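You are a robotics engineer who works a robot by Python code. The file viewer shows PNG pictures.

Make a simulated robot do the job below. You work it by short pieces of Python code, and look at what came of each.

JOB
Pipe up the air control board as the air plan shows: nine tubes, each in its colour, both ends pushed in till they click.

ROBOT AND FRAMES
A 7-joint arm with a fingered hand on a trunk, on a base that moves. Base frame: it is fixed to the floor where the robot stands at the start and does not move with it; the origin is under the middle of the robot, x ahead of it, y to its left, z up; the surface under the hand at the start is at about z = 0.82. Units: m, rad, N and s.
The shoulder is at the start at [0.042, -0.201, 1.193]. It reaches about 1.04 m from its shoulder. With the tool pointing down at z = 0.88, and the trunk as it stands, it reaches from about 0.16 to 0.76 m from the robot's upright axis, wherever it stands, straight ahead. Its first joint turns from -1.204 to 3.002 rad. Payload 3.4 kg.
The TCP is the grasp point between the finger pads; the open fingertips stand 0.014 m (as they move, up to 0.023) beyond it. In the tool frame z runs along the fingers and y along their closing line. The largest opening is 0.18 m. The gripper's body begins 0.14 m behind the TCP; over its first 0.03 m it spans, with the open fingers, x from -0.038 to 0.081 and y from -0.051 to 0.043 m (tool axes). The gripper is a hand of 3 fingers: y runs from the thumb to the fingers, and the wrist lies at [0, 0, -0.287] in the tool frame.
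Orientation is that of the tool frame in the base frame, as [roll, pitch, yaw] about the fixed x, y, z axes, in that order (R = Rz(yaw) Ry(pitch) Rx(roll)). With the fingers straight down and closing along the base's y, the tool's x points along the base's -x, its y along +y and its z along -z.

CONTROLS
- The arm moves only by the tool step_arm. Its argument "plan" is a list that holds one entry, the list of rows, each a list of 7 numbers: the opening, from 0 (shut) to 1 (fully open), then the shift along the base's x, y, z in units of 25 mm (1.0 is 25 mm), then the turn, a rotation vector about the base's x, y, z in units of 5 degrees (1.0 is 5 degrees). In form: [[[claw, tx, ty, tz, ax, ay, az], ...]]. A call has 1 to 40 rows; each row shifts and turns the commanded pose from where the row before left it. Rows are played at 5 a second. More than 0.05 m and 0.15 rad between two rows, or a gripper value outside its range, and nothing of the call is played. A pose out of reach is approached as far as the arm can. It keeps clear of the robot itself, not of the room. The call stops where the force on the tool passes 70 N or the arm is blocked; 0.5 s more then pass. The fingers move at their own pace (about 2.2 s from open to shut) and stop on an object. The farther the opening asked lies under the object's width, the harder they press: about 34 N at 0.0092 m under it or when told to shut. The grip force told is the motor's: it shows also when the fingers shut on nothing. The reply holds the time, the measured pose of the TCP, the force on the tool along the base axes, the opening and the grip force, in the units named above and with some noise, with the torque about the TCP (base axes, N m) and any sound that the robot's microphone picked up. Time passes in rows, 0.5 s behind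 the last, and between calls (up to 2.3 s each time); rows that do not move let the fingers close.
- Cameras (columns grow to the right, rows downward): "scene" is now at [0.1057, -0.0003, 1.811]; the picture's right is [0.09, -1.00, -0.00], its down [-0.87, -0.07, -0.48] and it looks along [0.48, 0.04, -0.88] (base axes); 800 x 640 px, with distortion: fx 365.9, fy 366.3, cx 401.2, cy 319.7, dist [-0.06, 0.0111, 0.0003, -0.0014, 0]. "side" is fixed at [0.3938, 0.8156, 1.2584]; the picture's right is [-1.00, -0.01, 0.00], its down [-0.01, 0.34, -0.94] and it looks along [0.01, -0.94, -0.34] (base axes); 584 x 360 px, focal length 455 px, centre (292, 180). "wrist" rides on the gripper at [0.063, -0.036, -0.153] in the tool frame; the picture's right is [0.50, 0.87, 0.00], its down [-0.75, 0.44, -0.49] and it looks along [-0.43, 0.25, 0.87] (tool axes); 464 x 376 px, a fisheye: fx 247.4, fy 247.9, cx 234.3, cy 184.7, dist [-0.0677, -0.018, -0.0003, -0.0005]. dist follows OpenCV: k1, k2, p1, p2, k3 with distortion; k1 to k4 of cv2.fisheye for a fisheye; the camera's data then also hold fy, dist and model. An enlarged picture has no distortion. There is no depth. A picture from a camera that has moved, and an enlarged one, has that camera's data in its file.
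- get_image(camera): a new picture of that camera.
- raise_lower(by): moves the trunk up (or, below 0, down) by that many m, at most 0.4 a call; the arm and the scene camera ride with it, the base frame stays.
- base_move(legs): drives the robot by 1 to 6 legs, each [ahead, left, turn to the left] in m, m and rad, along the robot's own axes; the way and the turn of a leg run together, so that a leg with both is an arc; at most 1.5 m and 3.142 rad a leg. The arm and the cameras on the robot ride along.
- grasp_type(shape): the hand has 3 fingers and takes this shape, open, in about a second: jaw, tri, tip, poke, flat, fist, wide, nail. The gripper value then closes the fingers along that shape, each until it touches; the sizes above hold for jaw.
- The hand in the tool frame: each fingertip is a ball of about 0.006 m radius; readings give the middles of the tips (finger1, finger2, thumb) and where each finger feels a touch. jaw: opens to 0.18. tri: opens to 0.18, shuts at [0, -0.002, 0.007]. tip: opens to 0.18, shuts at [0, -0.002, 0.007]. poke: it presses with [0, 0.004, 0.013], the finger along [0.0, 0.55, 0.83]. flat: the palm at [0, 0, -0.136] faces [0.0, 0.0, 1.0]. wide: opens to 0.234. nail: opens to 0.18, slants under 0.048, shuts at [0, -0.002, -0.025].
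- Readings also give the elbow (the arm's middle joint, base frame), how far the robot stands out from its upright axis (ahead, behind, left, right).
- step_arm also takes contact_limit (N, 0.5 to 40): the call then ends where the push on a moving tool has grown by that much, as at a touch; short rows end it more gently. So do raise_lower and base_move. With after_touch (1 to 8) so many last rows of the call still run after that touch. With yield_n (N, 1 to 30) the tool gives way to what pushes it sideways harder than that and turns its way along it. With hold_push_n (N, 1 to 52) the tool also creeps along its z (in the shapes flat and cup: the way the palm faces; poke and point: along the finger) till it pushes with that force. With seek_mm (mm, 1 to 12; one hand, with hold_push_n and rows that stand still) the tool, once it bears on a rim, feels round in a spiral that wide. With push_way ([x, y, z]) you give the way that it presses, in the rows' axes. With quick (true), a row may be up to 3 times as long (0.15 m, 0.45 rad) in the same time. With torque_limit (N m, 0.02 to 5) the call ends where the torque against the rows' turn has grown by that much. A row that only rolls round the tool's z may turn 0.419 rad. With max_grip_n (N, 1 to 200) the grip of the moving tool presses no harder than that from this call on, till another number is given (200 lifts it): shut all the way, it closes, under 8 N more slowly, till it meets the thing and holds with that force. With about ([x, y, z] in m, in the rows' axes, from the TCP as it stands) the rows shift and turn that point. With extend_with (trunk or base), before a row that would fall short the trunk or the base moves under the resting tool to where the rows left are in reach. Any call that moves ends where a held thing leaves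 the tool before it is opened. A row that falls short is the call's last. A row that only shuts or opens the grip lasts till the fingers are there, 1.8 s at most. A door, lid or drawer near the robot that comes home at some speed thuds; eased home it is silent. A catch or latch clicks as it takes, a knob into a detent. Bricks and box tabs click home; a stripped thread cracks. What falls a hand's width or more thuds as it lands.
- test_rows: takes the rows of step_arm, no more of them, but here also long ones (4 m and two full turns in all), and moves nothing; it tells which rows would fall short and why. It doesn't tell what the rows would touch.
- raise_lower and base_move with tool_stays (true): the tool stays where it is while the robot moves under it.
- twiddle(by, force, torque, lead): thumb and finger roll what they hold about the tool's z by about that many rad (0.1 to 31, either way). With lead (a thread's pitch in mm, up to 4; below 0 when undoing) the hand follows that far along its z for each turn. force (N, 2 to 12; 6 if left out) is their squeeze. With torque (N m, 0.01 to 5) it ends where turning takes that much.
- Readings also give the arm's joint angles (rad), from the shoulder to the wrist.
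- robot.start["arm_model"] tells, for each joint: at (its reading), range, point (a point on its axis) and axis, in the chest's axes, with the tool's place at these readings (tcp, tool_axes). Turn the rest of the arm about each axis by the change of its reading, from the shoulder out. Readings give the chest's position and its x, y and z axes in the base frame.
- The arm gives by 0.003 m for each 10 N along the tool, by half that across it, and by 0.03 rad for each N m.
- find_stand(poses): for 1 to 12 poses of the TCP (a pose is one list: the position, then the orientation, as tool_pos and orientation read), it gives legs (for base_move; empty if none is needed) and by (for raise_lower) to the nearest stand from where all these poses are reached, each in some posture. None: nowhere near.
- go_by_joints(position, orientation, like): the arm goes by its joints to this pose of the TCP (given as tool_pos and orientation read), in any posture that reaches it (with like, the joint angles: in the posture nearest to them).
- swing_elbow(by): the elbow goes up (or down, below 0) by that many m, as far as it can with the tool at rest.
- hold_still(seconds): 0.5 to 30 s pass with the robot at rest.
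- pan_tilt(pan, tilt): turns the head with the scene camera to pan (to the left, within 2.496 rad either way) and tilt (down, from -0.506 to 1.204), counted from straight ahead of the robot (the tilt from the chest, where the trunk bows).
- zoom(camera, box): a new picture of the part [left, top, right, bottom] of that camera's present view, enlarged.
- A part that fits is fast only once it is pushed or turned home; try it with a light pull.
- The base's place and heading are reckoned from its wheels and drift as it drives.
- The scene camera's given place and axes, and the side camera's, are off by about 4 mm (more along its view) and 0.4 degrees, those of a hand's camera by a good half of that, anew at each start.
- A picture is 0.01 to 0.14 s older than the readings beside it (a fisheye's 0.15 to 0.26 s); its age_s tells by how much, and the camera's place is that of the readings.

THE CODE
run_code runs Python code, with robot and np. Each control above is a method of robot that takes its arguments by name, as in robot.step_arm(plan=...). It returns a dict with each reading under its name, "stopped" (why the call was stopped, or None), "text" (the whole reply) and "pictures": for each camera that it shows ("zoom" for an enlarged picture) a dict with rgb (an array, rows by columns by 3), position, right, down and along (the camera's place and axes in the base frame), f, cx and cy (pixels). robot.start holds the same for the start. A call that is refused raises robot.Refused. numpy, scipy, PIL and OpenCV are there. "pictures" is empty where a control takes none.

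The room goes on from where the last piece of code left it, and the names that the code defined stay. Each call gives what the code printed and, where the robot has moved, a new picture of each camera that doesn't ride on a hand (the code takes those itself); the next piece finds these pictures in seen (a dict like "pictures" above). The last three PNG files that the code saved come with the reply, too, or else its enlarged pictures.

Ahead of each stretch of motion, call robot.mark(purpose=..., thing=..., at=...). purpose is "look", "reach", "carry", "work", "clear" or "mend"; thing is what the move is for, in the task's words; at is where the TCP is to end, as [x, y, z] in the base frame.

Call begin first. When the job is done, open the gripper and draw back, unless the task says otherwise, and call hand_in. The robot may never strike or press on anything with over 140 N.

Request:
begin()

```text
The code runs in /workdir/runs/start0.
time_s: 0.0
tool_pos: [0.4408, -0.0537, 1.1525]
orientation: [3.141, -0.001, 3.141]
ft_force: [1.0, 0.3, -1.1]
ft_torque: [0.0, -0.02, 0.03]
gripper_width: 0.1797
finger_force: 0.2
shape: jaw
fingertips: [[0.0833, 0.0481, 0.0076], [-0.0828, 0.0477, 0.0074], [-0.0005, -0.0958, 0.007]]
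joint angles: [1.873, 0.51, -1.206, 1.693, -1.292, 2.009, 2.852]
elbow: [0.3783, -0.3634, 1.2851]
trunk travel left (down, up): [-0.3, 0.242]
robot x, y, heading: [-0.001, 0.0002, 0.003]
stands out: [0.554, 0.256, 0.239, 0.446]
chest position: [0.0257, -0.0038, 1.194]
chest axes: [[0.9972, 0.0002, -0.0754], [0.0, 1.0, 0.0033], [0.0754, -0.0032, 0.9971]]
head pan, tilt: [0.086, 1.066]
at 0 s; pictures: scene, side
```

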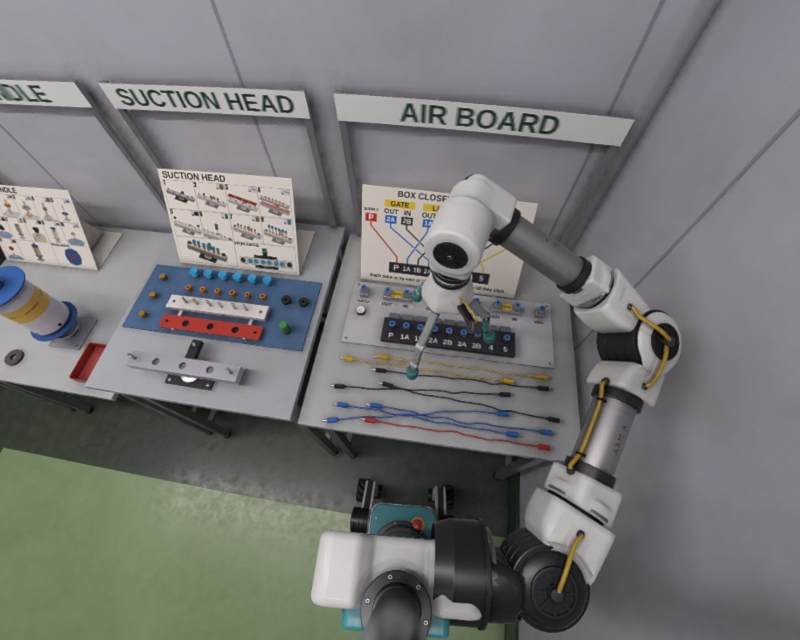

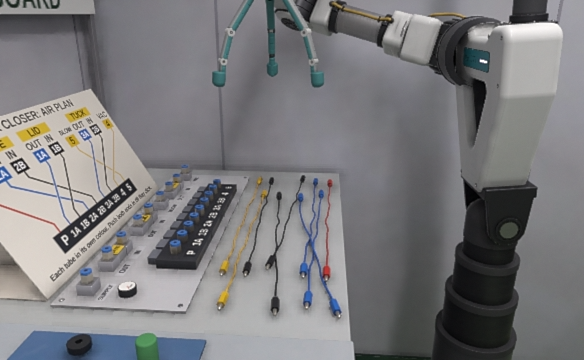

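```python
from PIL import Image
def sv(p,name):
    Image.fromarray(p['rgb']).save(name)
print(robot.start.keys())
print(robot.start['arm_model'])
z=robot.zoom(camera='side',box=[0,70,200,300]); print(z['text']); sv(z['pictures']['zoom'],'a.png')
z=robot.zoom(camera='scene',box=[310,170,590,470]); sv(z['pictures']['zoom'],'b.png');print({k:v for k,v in z['pictures']['zoom'].items() if k!='rgb'}, z['pictures']['zoom']['rgb'].shape)
z=robot.get_image(camera='wrist'); sv(z['pictures']['wrist'],'c.png');print({k:v for k,v in z['pictures']['wrist'].items() if k!='rgb'})
```

```text
dict_keys(['stopped', 'text', 'time_s', 'tool_pos', 'orientation', 'ft_force', 'ft_torque', 'gripper_width', 'finger_force', 'shape', 'fingertips', 'joint angles', 'elbow', 'trunk travel left (down, up)', 'robot x, y, heading', 'stands out', 'chest position', 'chest axes', 'head pan, tilt', 'pictures', 'arm_model'])
{'at': [1.87256, 0.51033, -1.20602, 1.69297, -1.29172, 2.00957, 2.85274], 'range': [[-1.15192, 2.96706], [-0.40143, 2.56563], [-2.56563, 2.56563], [0.03491, 2.51327], [-2.86234, 2.86234], [-2.00713, 2.00713], [-3.00197, 3.00197]], 'point': [[0.0158, -0.1222, 0.0008], [0.0158, -0.1971, 0.001], [0.1119, -0.2534, 0.0315], [0.3466, -0.3586, 0.1178], [0.3999, -0.2721, 0.1779], [0.3907, -0.043, 0.2789], [0.3949, -0.0433, 0.2241]], 'axis': [[-0.0002, -1.0, 0.0032], [0.3005, -0.0032, -0.9538], [0.8321, -0.4879, 0.2638], [-0.447, -0.3084, 0.8397], [0.2244, 0.87, 0.439], [-0.9555, 0.2849, -0.076], [0.0777, -0.0054, -0.997]], 'slides': [False, False, False, False, False, False, False], 'tcp': [0.413, -0.0446, -0.0074], 'tool_axes': [[-0.997, 0.0, -0.0777], [0.0004, 1.0, -0.0054], [0.0777, -0.0054, -0.997]]}
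1.57 times; it has an f, cx and cy of its own
{'position': array([ 1.057e-01, -3.000e-04,  1.811e+00]), 'right': array([ 0.0853, -0.9964, -0.0035]), 'down': array([-0.8742, -0.0731, -0.48  ]), 'along': array([ 0.478 ,  0.044 , -0.8773]), 'f': 760.6, 'cx': 293.9, 'cy': 319.4, 'age_s': 0.042} (640, 800, 3)
{'position': array([ 0.3801, -0.0881,  1.304 ]), 'right': array([-0.4998,  0.8661,  0.0016]), 'down': array([0.7547, 0.4346, 0.4916]), 'along': array([ 0.425 ,  0.2469, -0.8709]), 'f': 247.4, 'cx': 234.3, 'cy': 184.7, 'fy': 247.9, 'dist': array([-0.0677, -0.018 , -0.0003, -0.0005]), 'model': 'fisheye', 'age_s': 0.212}
at 0 s; pictures: a.png, b.png, c.png
```

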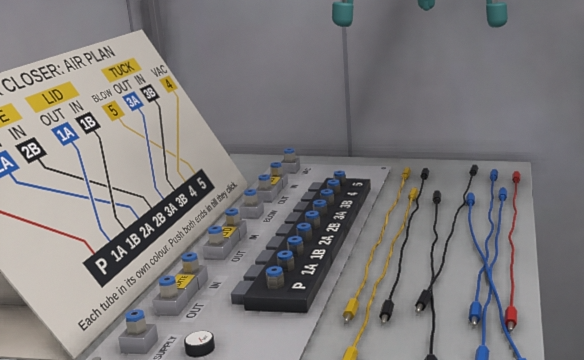

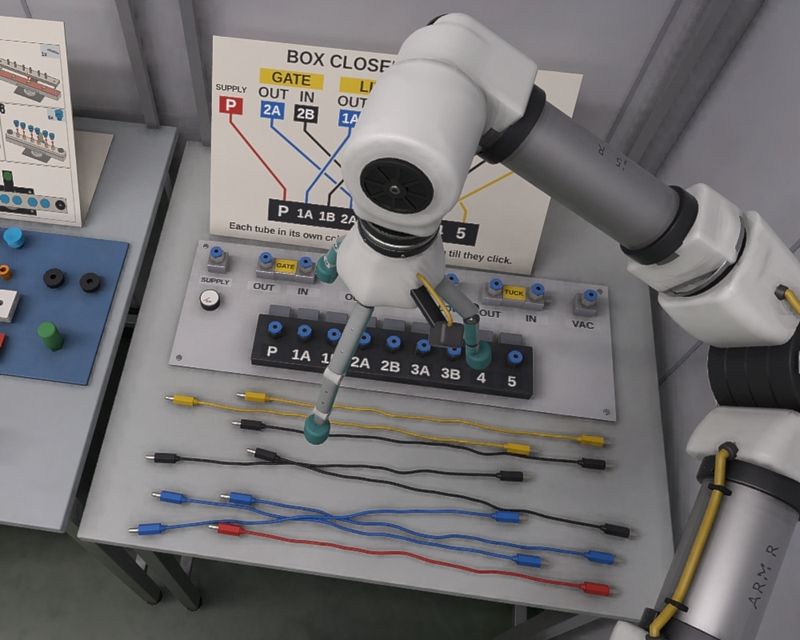

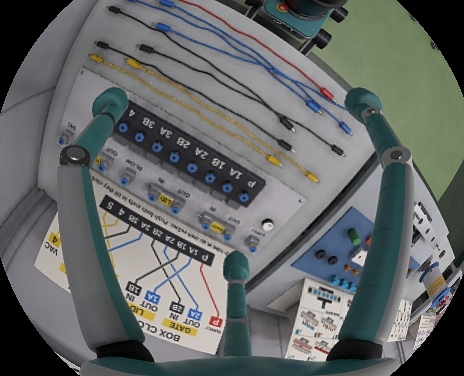

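```python
z=robot.zoom(camera='wrist',box=[30,190,240,370]); sv(z['pictures']['zoom'],'a.png');print(z['text'])
z=robot.zoom(camera='side',box=[170,230,350,330]); sv(z['pictures']['zoom'],'b.png')
z=robot.zoom(camera='side',box=[60,200,210,310]); sv(z['pictures']['zoom'],'c.png')
```

```text
0.86 times; it has an f, cx and cy of its own
at 0 s; pictures: a.png, b.png, c.png
```

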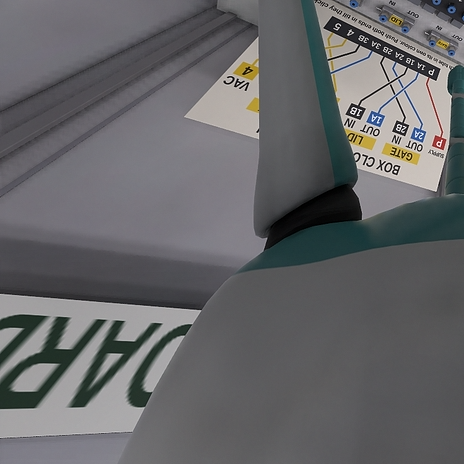

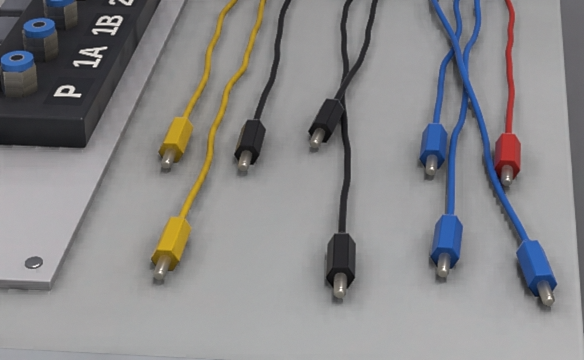

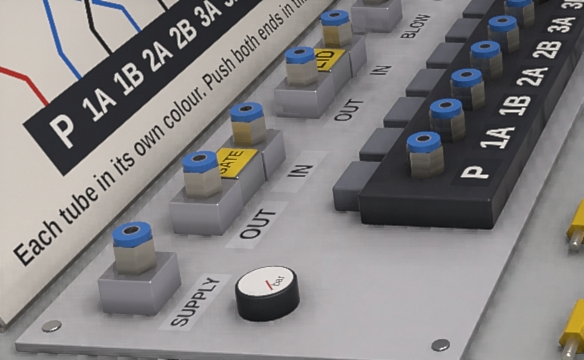

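```python
import cv2, pickle
from scipy.spatial.transform import Rotation as Rot
def Z(cam,box,name=None):
    p=robot.zoom(camera=cam,box=[float(b) for b in box])['pictures']['zoom']
    if name: sv(p,name)
    return p
def info(p): return {k:v for k,v in p.items() if k!='rgb'}
pA=Z('scene',[320,335,440,431],'a.png');print(info(pA))
pB=Z('scene',[470,360,590,456],'b.png');print(info(pB))
pC=Z('side',[200,30,340,100],'c.png');print(info(pC))
```

```text
{'position': array([ 1.057e-01, -3.000e-04,  1.811e+00]), 'right': array([ 0.0853, -0.9964, -0.0035]), 'down': array([-0.8742, -0.0731, -0.48  ]), 'along': array([ 0.478 ,  0.044 , -0.8773]), 'f': 2420.2, 'cx': 541.0, 'cy': -101.0, 'age_s': 0.042}
{'position': array([ 1.057e-01, -3.000e-04,  1.811e+00]), 'right': array([ 0.0853, -0.9964, -0.0035]), 'down': array([-0.8742, -0.0731, -0.48  ]), 'along': array([ 0.478 ,  0.044 , -0.8773]), 'f': 2345.4, 'cx': -442.8, 'cy': -256.8, 'age_s': 0.042}
{'position': array([0.3938, 0.8156, 1.2584]), 'right': array([-0.9999, -0.0148,  0.    ]), 'down': array([-0.0051,  0.3435, -0.9391]), 'along': array([ 0.0139, -0.939 , -0.3435]), 'f': 1898.3, 'cx': 383.8, 'cy': 659.7, 'age_s': 0.101}
at 0 s; pictures: a.png, b.png, c.png
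```

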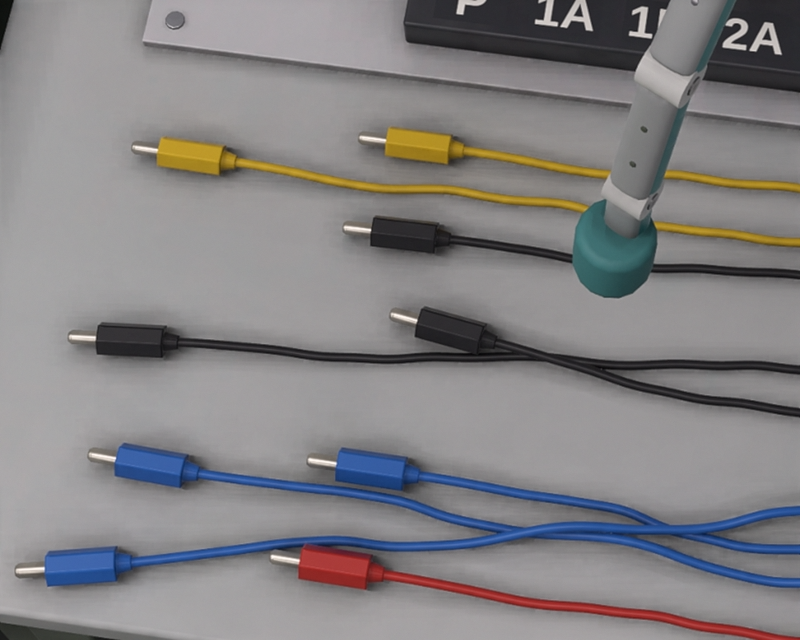

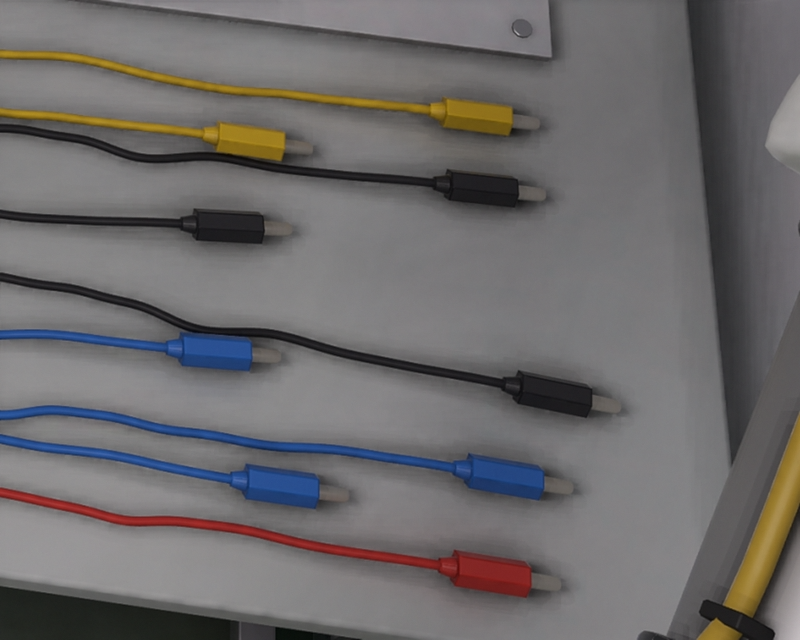

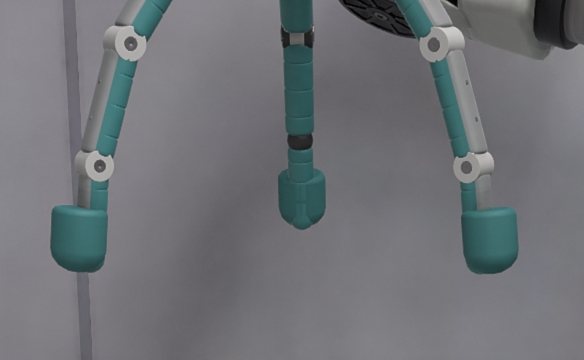

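```python
pA=Z('side',[205,50,290,100],'a.png');print(info(pA))
pB=Z('wrist',[205,235,270,300],'b.png');print(info(pB))
pC=Z('wrist',[330,70,410,150],'c.png');print(info(pC))
```

```text
{'position': array([0.3938, 0.8156, 1.2584]), 'right': array([-0.9999, -0.0148,  0.    ]), 'down': array([-0.0051,  0.3435, -0.9391]), 'along': array([ 0.0139, -0.939 , -0.3435]), 'f': 3126.6, 'cx': 597.7, 'cy': 901.4, 'age_s': 0.101}
{'position': array([ 0.3801, -0.0881,  1.304 ]), 'right': array([-0.4998,  0.8661,  0.0016]), 'down': array([0.7547, 0.4346, 0.4916]), 'along': array([ 0.425 ,  0.2469, -0.8709]), 'f': 1496.7, 'cx': 210.0, 'cy': -308.9, 'age_s': 0.212}
{'position': array([ 0.3801, -0.0881,  1.304 ]), 'right': array([-0.4998,  0.8661,  0.0016]), 'down': array([0.7547, 0.4346, 0.4916]), 'along': array([ 0.425 ,  0.2469, -0.8709]), 'f': 700.3, 'cx': -291.6, 'cy': 530.5, 'age_s': 0.212}
at 0 s; pictures: a.png, b.png, c.png
```

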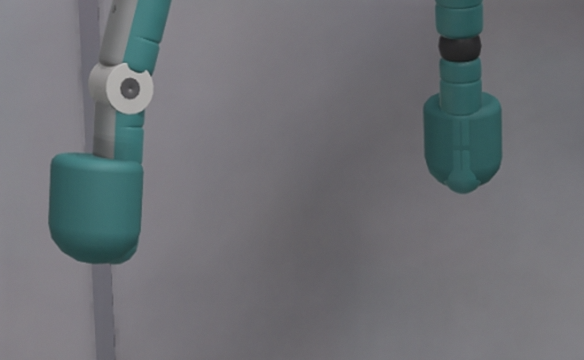

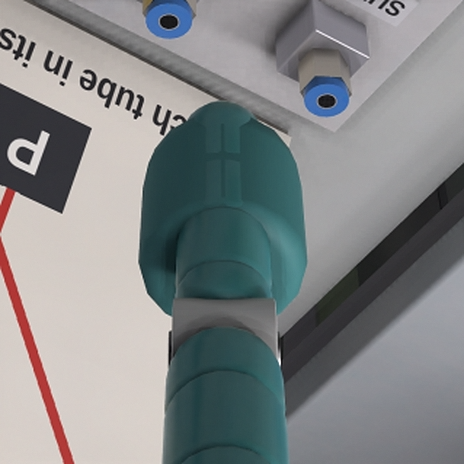

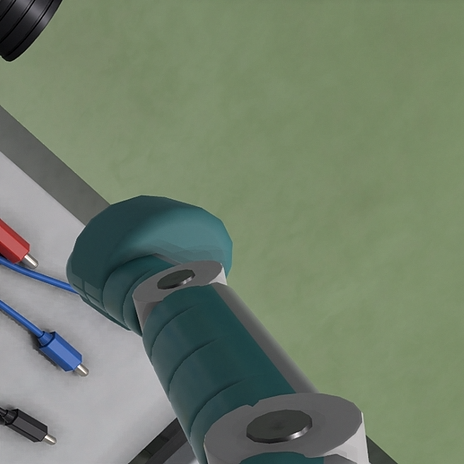

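```python
def ray(p,uv):
    d=p['along']+p['right']*(uv[0]-p['cx'])/p['f']+p['down']*(uv[1]-p['cy'])/p['f']
    return np.array(p['position'],float),d/np.linalg.norm(d)
def proj(p,X):
    X=np.asarray(X,float)-p['position']
    z=X@p['along']
    return np.stack([p['cx']+p['f']*(X@p['right'])/z,p['cy']+p['f']*(X@p['down'])/z],-1)
def tri(rays,w=None):
    A=np.zeros((3,3));b=np.zeros(3)
    for i,(o,d) in enumerate(rays):
        M=(np.eye(3)-np.outer(d,d))*(1 if w is None else w[i]);A+=M;b+=M@o
    X=np.linalg.solve(A,b)
    return X,[np.linalg.norm(np.cross(X-o,d)) for o,d in rays]
def onz(p,uv,z):
    o,d=ray(p,uv);return o+d*(z-o[2])/d[2]
S0={}
S0['scL']=Z('scene',[345,270,465,366],'a.png')
S0['scR']=Z('scene',[450,280,570,376],'b.png')
S0['sd']=Z('side',[120,155,250,235],'c.png')
```

```text
at 0 s; pictures: a.png, b.png, c.png
```

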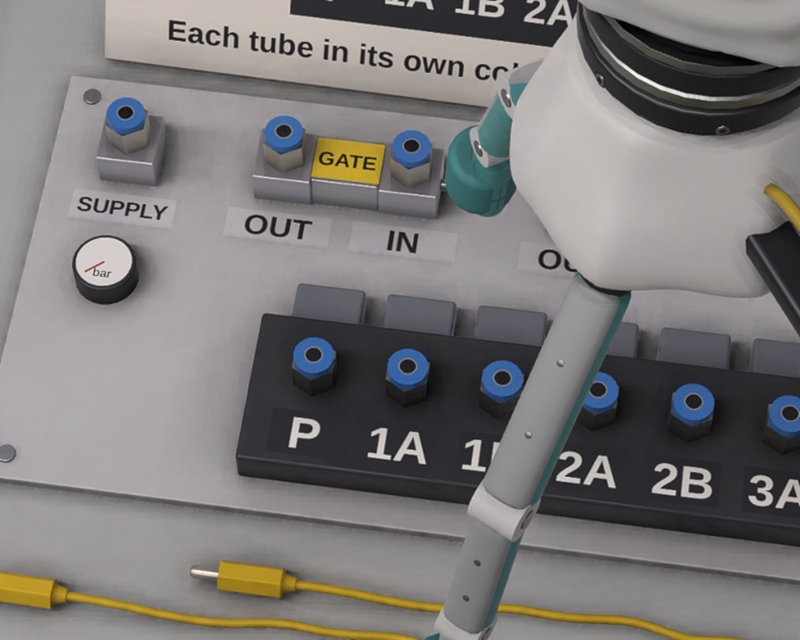

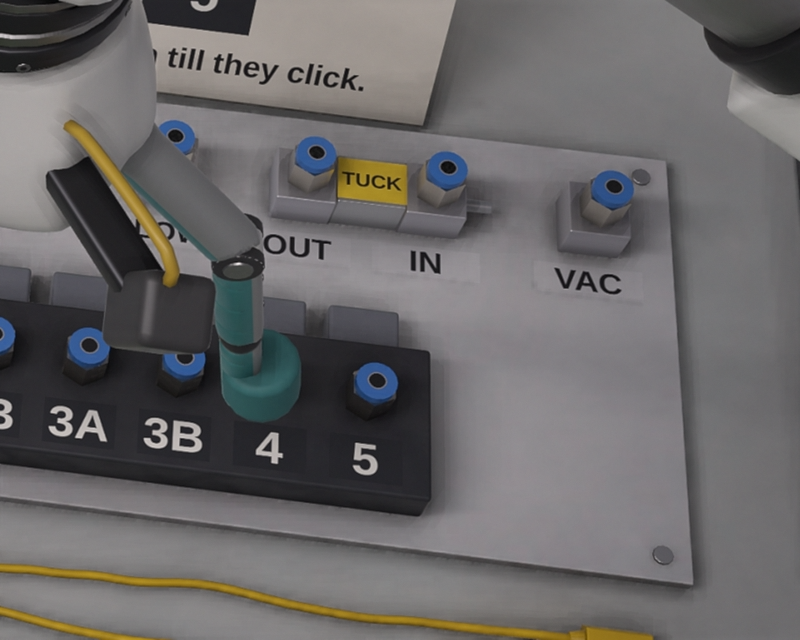

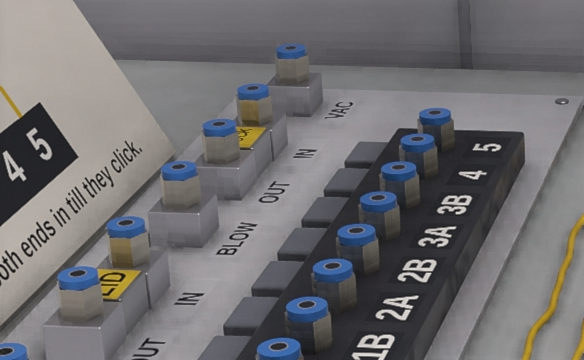

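```python
S0['w1']=Z('wrist',[195,160,305,270],'a.png')
S0['w2']=Z('wrist',[115,120,215,220],'b.png')
S0['sd2']=Z('side',[50,220,210,320],'c.png')
for k in S0: print(k,info(S0[k]))
```

```text
scL {'position': array([ 1.057e-01, -3.000e-04,  1.811e+00]), 'right': array([ 0.0853, -0.9964, -0.0035]), 'down': array([-0.8742, -0.0731, -0.48  ]), 'along': array([ 0.478 ,  0.044 , -0.8773]), 'f': 2432.5, 'cx': 374.0, 'cy': 331.6, 'age_s': 0.042}
scR {'position': array([ 1.057e-01, -3.000e-04,  1.811e+00]), 'right': array([ 0.0853, -0.9964, -0.0035]), 'down': array([-0.8742, -0.0731, -0.48  ]), 'along': array([ 0.478 ,  0.044 , -0.8773]), 'f': 2387.3, 'cx': -319.2, 'cy': 265.3, 'age_s': 0.042}
sd {'position': array([0.3938, 0.8156, 1.2584]), 'right': array([-0.9999, -0.0148,  0.    ]), 'down': array([-0.0051,  0.3435, -0.9391]), 'along': array([ 0.0139, -0.939 , -0.3435]), 'f': 2044.3, 'cx': 772.7, 'cy': 112.6, 'age_s': 0.101}
w1 {'position': array([ 0.3801, -0.0881,  1.304 ]), 'right': array([-0.4998,  0.8661,  0.0016]), 'down': array([0.7547, 0.4346, 0.4916]), 'along': array([ 0.425 ,  0.2469, -0.8709]), 'f': 965.1, 'cx': 162.9, 'cy': 100.7, 'age_s': 0.212}
w2 {'position': array([ 0.3801, -0.0881,  1.304 ]), 'right': array([-0.4998,  0.8661,  0.0016]), 'down': array([0.7547, 0.4346, 0.4916]), 'along': array([ 0.425 ,  0.2469, -0.8709]), 'f': 977.0, 'cx': 540.1, 'cy': 300.4, 'age_s': 0.212}
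sd2 {'position': array([0.3938, 0.8156, 1.2584]), 'right': array([-0.9999, -0.0148,  0.    ]), 'down': array([-0.0051,  0.3435, -0.9391]), 'along': array([ 0.0139, -0.939 , -0.3435]), 'f': 1638.3, 'cx': 875.2, 'cy': -144.0, 'age_s': 0.101}
at 0 s; pictures: a.png, b.png, c.png
```

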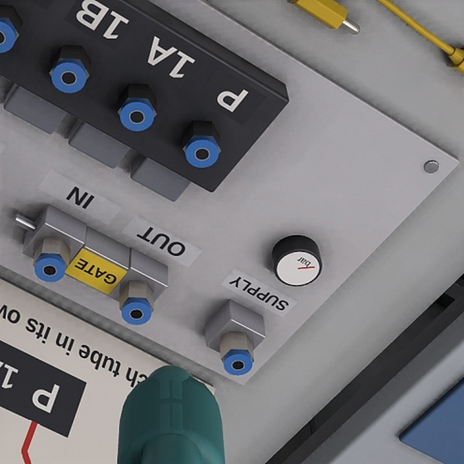

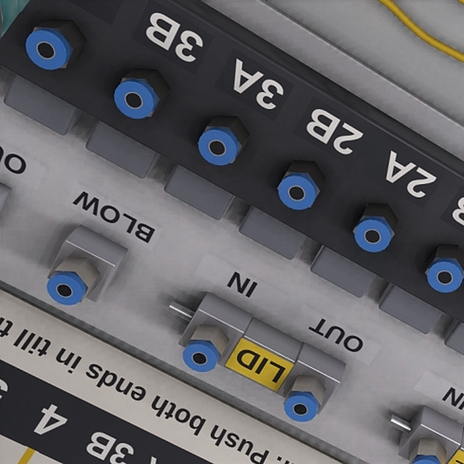

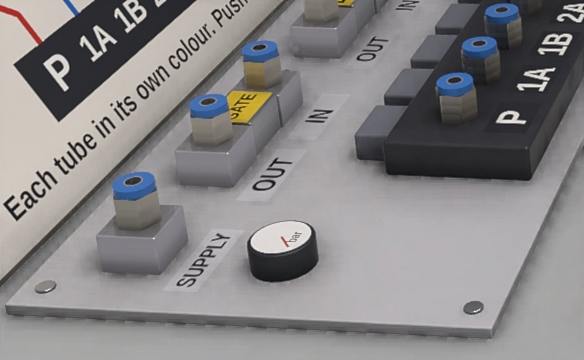

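```python
def hole(p,uv,r=9):
    # refine dark hole centre near uv
    im=p['rgb'].astype(float); u,v=uv
    for it in range(3):
        x0,y0=int(round(u))-r,int(round(v))-r
        sub=im[max(y0,0):y0+2*r+1,max(x0,0):x0+2*r+1]
        b=sub.max(2); lo=np.percentile(b,3)
        m=(b<lo+35).astype(np.uint8)
        n,lab,st,ce=cv2.connectedComponentsWithStats(m)
        if n<2: break
        k=1+np.argmin(np.linalg.norm(ce[1:]+[max(x0,0),max(y0,0)]-[u,v],axis=1))
        u,v=ce[k]+[max(x0,0),max(y0,0)]
    return np.array([u,v])
obs0={'SUP':[('scL',126,113),('w1',237,365),('sd2',134,181)],
'GO':[('scL',284,132),('w1',136,313),('sd2',208,101)],
'GI':[('scL',412,147),('w1',49,269),('sd2',260,47)],
'LO':[('w2',301,409),('sd',79,275)],
'LI':[('w2',200,357),('sd',126,223)],
'BL':[('scR',176,136),('w2',65,289),('sd',180,167)],
'TO':[('scR',316,152),('sd',219,125)],
'TI':[('scR',448,168),('sd',253,89)],
'VAC':[('scR',613,187),('sd',291,48)],
'P':[('scL',313,354),('w1',201,154),('sd2',454,80)],
'1A':[('scL',408,366),('w1',136,117),('sd2',479,44)],
'1B':[('scL',503,377),('w1',69,77),('w2',446,277),('sd',278,347)],
'2A':[('scL',598,389),('w2',373,236),('sd',307,305)],
'2B':[('scL',693,402),('w2',297,192),('sd',333,267)],
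'3A':[('scR',88,346),('w2',217,148),('sd',357,232)],
'3B':[('w2',134,100),('sd',379,199)],
'4':[('w2',46,49),('sd',399,168)],
'5':[('scR',376,381),('sd',436,114)]}
O0={}
for k,l in obs0.items():
    O0[k]=[(c,hole(S0[c],(u,v),r=7 if c[:2]!='sd' else 6)) for c,u,v in l]
    X,e=tri([ray(S0[c],uv) for c,uv in O0[k]])
    print(k,X.round(4),np.round(e,4),[ (uv-np.array(l[i][1:])).round(1) for i,(c,uv) in enumerate(O0[k])])
```

```text
SUP [0.7361 0.1732 0.8618] [0.0053 0.0012 0.0051] [array([-1. , -0.9]), array([ 0.7, -0. ]), array([-1.3, -0.2])]
GO [0.7318 0.098  0.8615] [0.005  0.0012 0.0051] [array([-0.7, -1.4]), array([-0.2,  0.7]), array([-0.3,  0.2])]
GI [0.7285 0.0379 0.8612] [0.0048 0.0013 0.0052] [array([-0.9, -1.6]), array([0.2, 0.9]), array([-1.1, -0. ])]
LO [ 0.7263 -0.0434  0.8615] [0.0031 0.0031] [array([-1.3, -0.1]), array([-1.9, -2. ])]
LI [ 0.7227 -0.1037  0.8611] [0.0033 0.0033] [array([-0.9,  1. ]), array([-0.7, -0.7])]
BL [ 0.7164 -0.1782  0.8603] [0.0038 0.0019 0.0054] [array([-0.6, -0.5]), array([-1.1,  1. ]), array([-2.1, -0.6])]
TO [ 0.7131 -0.2425  0.8611] [0.0044 0.0044] [array([ 0.5, -0.3]), array([-0.5, -1.6])]
TI [ 0.7099 -0.303   0.8609] [0.0043 0.0043] [array([-0.1, -1. ]), array([-0.9, -1.3])]
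VAC [ 0.7058 -0.3788  0.8607] [0.0042 0.0042] [array([ 0.9, -0.8]), array([-0.9, -0.7])]
P [0.615  0.0729 0.8613] [0.0048 0.0008 0.0054] [array([0.1, 0.2]), array([ 0.7, -0.3]), array([ 0.2, -0.1])]
1A [0.6125 0.0308 0.8612] [0.0047 0.001  0.0054] [array([-0.9, -0.1]), array([ 0.4, -0.3]), array([-0.1, -1.1])]
1B [ 0.6214 -0.0092  0.8403] [0.0052 0.0017 0.0018 0.008 ] [array([-1. ,  0.5]), array([-0.8,  0.7]), array([-1.7,  0.1]), array([ 0.1, -1.1])]
2A [ 0.6193 -0.0533  0.8403] [0.0052 0.0024 0.0073] [array([-0.5,  0.2]), array([-1.,  0.]), array([-0.3, -1. ])]
2B [ 0.6166 -0.0969  0.8404] [0.0049 0.0025 0.0074] [array([ 0.1, -1. ]), array([-0.9,  0.7]), array([-0.5, -1.8])]
3A [ 0.6141 -0.1407  0.8403] [0.0046 0.0028 0.0074] [array([ 1.1, -1.1]), array([-0.4, -0.7]), array([-1., -2.])]
3B [ 0.6137 -0.1852  0.8411] [0.0054 0.0054] [array([-0.8, -0.2]), array([-1.6, -1.8])]
4 [ 0.6109 -0.2292  0.8411] [0.0054 0.0054] [array([-0.4,  1. ]), array([-1.1, -1.4])]
5 [ 0.5966 -0.2645  0.8606] [0.0045 0.0045] [array([ 0.9, -1. ]), array([-1.5, -2. ])]
at 0 s; pictures: none, as the robot has not moved
```

```python
fix={'1B':(307,305),'2A':(333,267),'2B':(357,232),'3A':(379,199),'3B':(399,168),'4':(418,140)}
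for k,uv in fix.items():
    O0[k]=[(c,(hole(S0[c],uv,6) if c=='sd' else q)) for c,q in O0[k]]
for k in O0:
    X,e=tri([ray(S0[c],uv) for c,uv in O0[k]]); print(k,X.round(4),np.round(e,4))
S0['tL']=Z('scene',[320,335,440,431]);S0['tR']=Z('scene',[470,360,590,456])
S0['tM']=Z('scene',[390,350,510,446],'a.png')
S0['sdL']=Z('side',[200,240,350,330],'b.png')
S0['sdR']=Z('side',[240,165,345,225],'c.png')
```

```text
SUP [0.7361 0.1732 0.8618] [0.0053 0.0012 0.0051]
GO [0.7318 0.098  0.8615] [0.005  0.0012 0.0051]
GI [0.7285 0.0379 0.8612] [0.0048 0.0013 0.0052]
LO [ 0.7263 -0.0434  0.8615] [0.0031 0.0031]
LI [ 0.7227 -0.1037  0.8611] [0.0033 0.0033]
BL [ 0.7164 -0.1782  0.8603] [0.0038 0.0019 0.0054]
TO [ 0.7131 -0.2425  0.8611] [0.0044 0.0044]
TI [ 0.7099 -0.303   0.8609] [0.0043 0.0043]
VAC [ 0.7058 -0.3788  0.8607] [0.0042 0.0042]
P [0.615  0.0729 0.8613] [0.0048 0.0008 0.0054]
1A [0.6125 0.0308 0.8612] [0.0047 0.001  0.0054]
1B [ 0.6099 -0.0116  0.8607] [0.0042 0.0008 0.0008 0.0056]
2A [ 0.6076 -0.0536  0.8609] [0.0043 0.0013 0.0054]
2B [ 0.6052 -0.0958  0.8606] [0.0041 0.0015 0.0055]
3A [ 0.603  -0.1381  0.8603] [0.0039 0.0018 0.0056]
3B [ 0.6022 -0.1809  0.8609] [0.0038 0.0038]
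4 [ 0.5997 -0.2231  0.8607] [0.0039 0.0039]
5 [ 0.5966 -0.2645  0.8606] [0.0045 0.0045]
at 0 s; pictures: a.png, b.png, c.png
```

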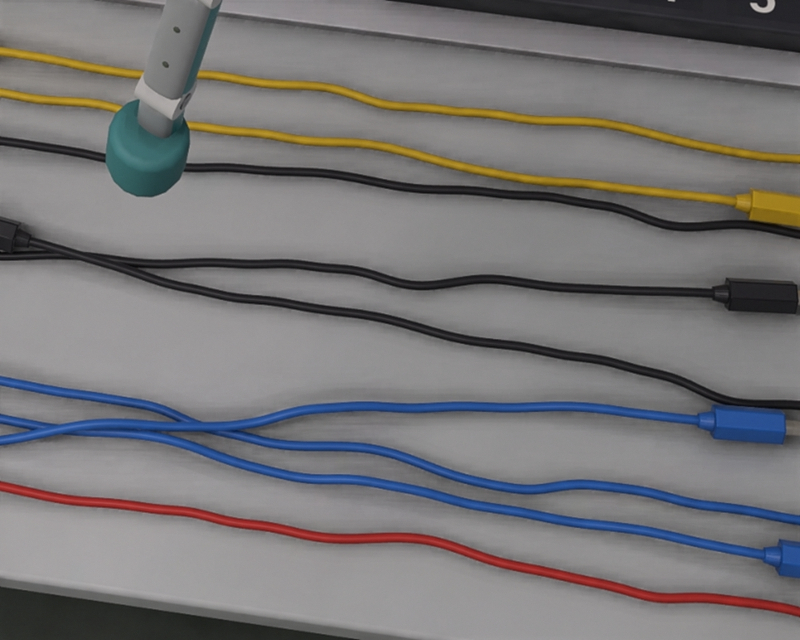

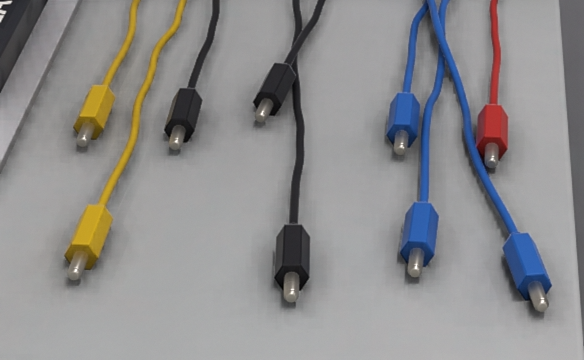

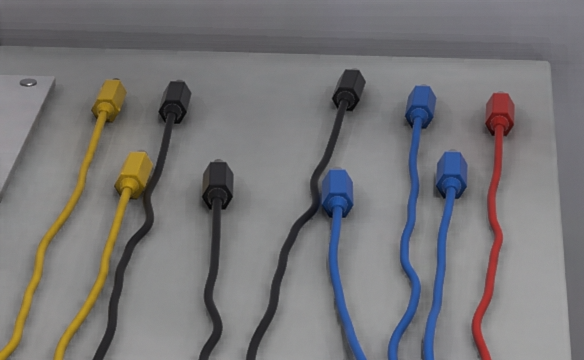

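```python
S0['wL']=Z('wrist',[260,85,360,190],'a.png')
S0['wR']=Z('wrist',[85,0,185,85],'b.png')
S0['room']=Z('scene',[400,200,800,640],'c.png')
```

```text
at 0 s; pictures: a.png, b.png, c.png
```

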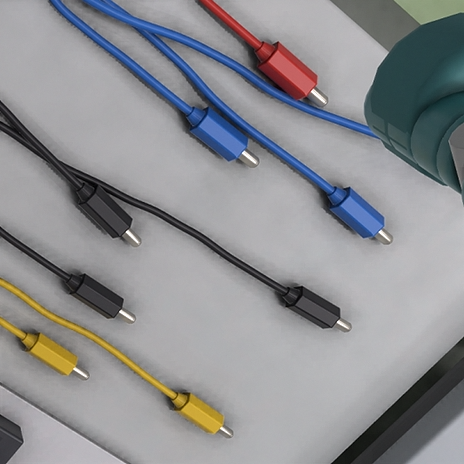

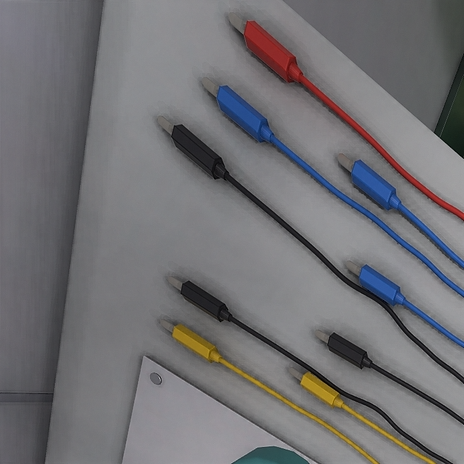

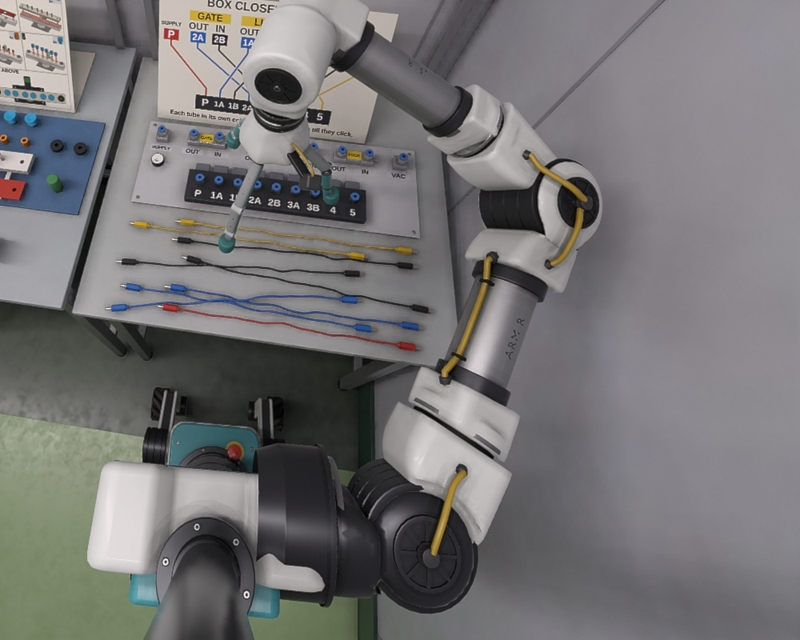

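```python
from scipy.optimize import least_squares
for uv in [(360,400),(358,620)]: print('wall floor',onz(S0['room'],uv,0).round(3))
for uv in [(73,312),(458,368),(442,130),(143,58)]: print('table',onz(S0['room'],uv,0.82).round(3))
# stem tips
tips={'Y1L':[('tL',359,138),('sdL',82,142),('wL',88,377)],
'Y2L':[('tL',132,148),('sdL',74,275),('wL',232,436)],
'K1L':[('tL',343,227),('sdL',175,145),('wL',135,320)],
'K2L':[('tL',391,314),('sdL',260,117),('wL',140,245)],
'K3L':[('tL',68,337),('sdL',290,297),('wL',351,329)],
'B2L':[('tL',307,460),('sdL',400,150),('wL',258,164)],
'B3L':[('tL',88,454),('sdL',415,271),('wL',392,241)],
'B1L':[('tL',15,571),('sdL',541,306)],
'RL':[('tL',270,557),('sdL',492,163),('wL',327,103)],
'Y1R':[('tR',540,123),('wR',160,323)],
'K1R':[('tR',546,195),('wR',168,277)],
'K2R':[('tR',621,407),('wR',158,118)],
'RR':[('tR',561,584),('wR',229,14)],
'scr1':[('scL',92,96),('sd2',45,287)],
'scr2':[('scL',7,453),('sd2',473,307),('w1',432,166)],
'scr3':[('scR',662,555),('sd',562,101),('wR',156,379)],
}
OB=dict(O0)
for k,l in tips.items(): OB[k]=[(c,np.array([u,v],float)) for c,u,v in l]
def camof(c):
    return 'wrist' if c[0]=='w' else ('side' if c[:2]=='sd' else 'scene')
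def corr(p,d):
    q=dict(p);R=Rot.from_rotvec(d[3:]).as_matrix()
    q['position']=p['position']+d[:3]
    for k in('right','down','along'): q[k]=R@p[k]
    return q
keys=list(OB)
X0=np.array([tri([ray(S0[c],uv) for c,uv in OB[k]])[0] for k in keys])
cams=['scene','side','wrist']
def res(x):
    D={c:x[6*i:6*i+6] for i,c in enumerate(cams)};X=x[18:].reshape(-1,3);r=[]
    for k,P in zip(keys,X):
        for c,uv in OB[k]:
            r+=list((proj(corr(S0[c],D[camof(c)]),P)-uv)/(1.0 if k in O0 else 2.0))
    for c,s in zip(cams,(1,1,.55)):
        r+=list(D[c][:3]/(0.003*s))+list(D[c][3:]/(0.005*s))
    zz=np.array([P[2] for k,P in zip(keys,X) if k in O0]); r+=list((zz-zz.mean())/0.0002)
    zz=np.array([P[2] for k,P in zip(keys,X) if k[-1] in 'LR' and k not in O0 and k!='K2L']); r+=list((zz-zz.mean())/0.0007)
    return np.array(r)
sol=least_squares(res,np.r_[np.zeros(18),X0.ravel()],x_scale=0.001)
print(sol.cost,len(sol.fun));print(sol.x[:18].reshape(3,6).round(4))
PT=dict(zip(keys,sol.x[18:].reshape(-1,3)))
for k in PT: print(k,PT[k].round(4))
DC={c:sol.x[6*i:6*i+6] for i,c in enumerate(cams)}
```

```text
wall floor [ 0.268 -0.478  0.   ]
wall floor [-0.298 -0.439  0.   ]
table [0.307 0.298 0.82 ]
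table [ 0.266 -0.449  0.82 ]
table [ 0.808 -0.493  0.82 ]
table [0.974 0.26  0.82 ]
7.334904687264979 226
[[ 0.0018 -0.0011 -0.001   0.0019 -0.0032 -0.0069]
 [-0.0025  0.0013  0.0008 -0.001   0.003  -0.0037]
 [ 0.0002 -0.0001  0.0001 -0.0035 -0.0018  0.0012]]
SUP [0.7357 0.1699 0.8633]
GO [0.731  0.095  0.8633]
GI [0.7273 0.035  0.8633]
LO [ 0.7224 -0.045   0.8633]
LI [ 0.7186 -0.1049  0.8633]
BL [ 0.714  -0.18    0.8633]
TO [ 0.71   -0.2451  0.8633]
TI [ 0.7063 -0.3052  0.8633]
VAC [ 0.7016 -0.3805  0.8633]
P [0.6141 0.0703 0.8633]
1A [0.6115 0.0284 0.8633]
1B [ 0.6088 -0.0136  0.8633]
2A [ 0.6062 -0.0556  0.8634]
2B [ 0.6036 -0.0975  0.8633]
3A [ 0.6011 -0.1396  0.8633]
3B [ 0.5984 -0.1817  0.8633]
4 [ 0.5958 -0.2235  0.8633]
5 [ 0.5932 -0.2658  0.8633]
Y1L [0.5236 0.1174 0.8234]
Y2L [0.5113 0.2167 0.8234]
K1L [0.4811 0.1194 0.8235]
K2L [0.4439 0.0947 0.8235]
K3L [0.4233 0.2299 0.8235]
B2L [0.3786 0.1221 0.8235]
B3L [0.3738 0.2127 0.8237]
B1L [0.3245 0.2341 0.8234]
RL [0.3378 0.1322 0.8235]
Y1R [ 0.4924 -0.3996  0.8234]
K1R [ 0.459  -0.3982  0.8235]
K2R [ 0.3696 -0.4178  0.8234]
RR [ 0.2966 -0.3843  0.8235]
scr1 [0.7708 0.1945 0.823 ]
scr2 [0.5745 0.2069 0.8234]
scr3 [ 0.5368 -0.3968  0.8233]
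at 0 s; pictures: none, as the robot has not moved
```

```python
AM=robot.start['arm_model']
q_at=np.array(AM['at']);JP=np.array(AM['point']);JA=np.array(AM['axis']);JA/=np.linalg.norm(JA,axis=1)[:,None]
QR=np.array(AM['range']);tcp0=np.array(AM['tcp']);TA0=np.array(AM['tool_axes']).T
CP0=np.array(robot.start['chest position']);CA0=np.array(robot.start['chest axes']).T
def rotm(a,t):
    K=np.array([[0,-a[2],a[1]],[a[2],0,-a[0]],[-a[1],a[0],0]]);return np.eye(3)+np.sin(t)*K+(1-np.cos(t))*K@K
def fk(q,CP=CP0,CA=CA0):
    R=CA.copy();t=CP.copy();pts=[];axs=[]
    for i in range(7):
        pts.append(R@JP[i]+t);axs.append(R@JA[i])
        Ri=rotm(JA[i],q[i]-q_at[i]);t=t+R@(JP[i]-Ri@JP[i]);R=R@Ri
    return R@tcp0+t,R@TA0,np.array(pts),np.array(axs)
p,R,pts,axs=fk(q_at);print(p,R.round(3),pts.round(3))
print(np.linalg.norm(pts[3]-pts[1]),np.linalg.norm(pts[5]-pts[3]),np.linalg.norm(p-pts[5]))
# finger 2 joints from side picture (zoom 200,30,340,100)
pf=Z('side',[190,0,340,95],'a.png');print(info(pf))
pb=Z('scene',[290,410,530,602],'b.png');print(info(pb))
print(robot.test_rows(plan=[[[1,0,0,-4,0,0,0]]]))
```

```text
[ 0.43698564 -0.04829372  1.15533408] [[-1.    -0.     0.002]
 [ 0.     1.    -0.002]
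 [-0.002 -0.002 -1.   ]] [[ 0.042 -0.126  1.193]
 [ 0.042 -0.201  1.193]
 [ 0.14  -0.257  1.216]
 [ 0.38  -0.363  1.284]
 [ 0.438 -0.276  1.34 ]
 [ 0.436 -0.048  1.442]
 [ 0.436 -0.048  1.388]]
0.3862183591784711 0.3570827407940407 0.2871579705490008
{'position': array([0.3938, 0.8156, 1.2584]), 'right': array([-0.9999, -0.0148,  0.    ]), 'down': array([-0.0051,  0.3435, -0.9391]), 'along': array([ 0.0139, -0.939 , -0.3435]), 'f': 1724.5, 'cx': 394.3, 'cy': 682.1, 'age_s': 0.101}
{'position': array([ 1.057e-01, -3.000e-04,  1.811e+00]), 'right': array([ 0.0853, -0.9964, -0.0035]), 'down': array([-0.8742, -0.0731, -0.48  ]), 'along': array([ 0.478 ,  0.044 , -0.8773]), 'f': 1151.7, 'cx': 369.0, 'cy': -285.1, 'age_s': 0.042}
{'stopped': None, 'text': 'every row is in reach\nfingertips at the last pose, as now bent (base frame): [[0.357, -0.003, 1.047], [0.523, -0.003, 1.047], [0.44, -0.147, 1.047]]', 'every row is in reach': '', 'fingertips at the last pose, as now bent (base frame)': [[0.357, -0.003, 1.047], [0.523, -0.003, 1.047], [0.44, -0.147, 1.047]], 'pictures': {}}
at 0 s; pictures: scene, side, a.png, b.png
```

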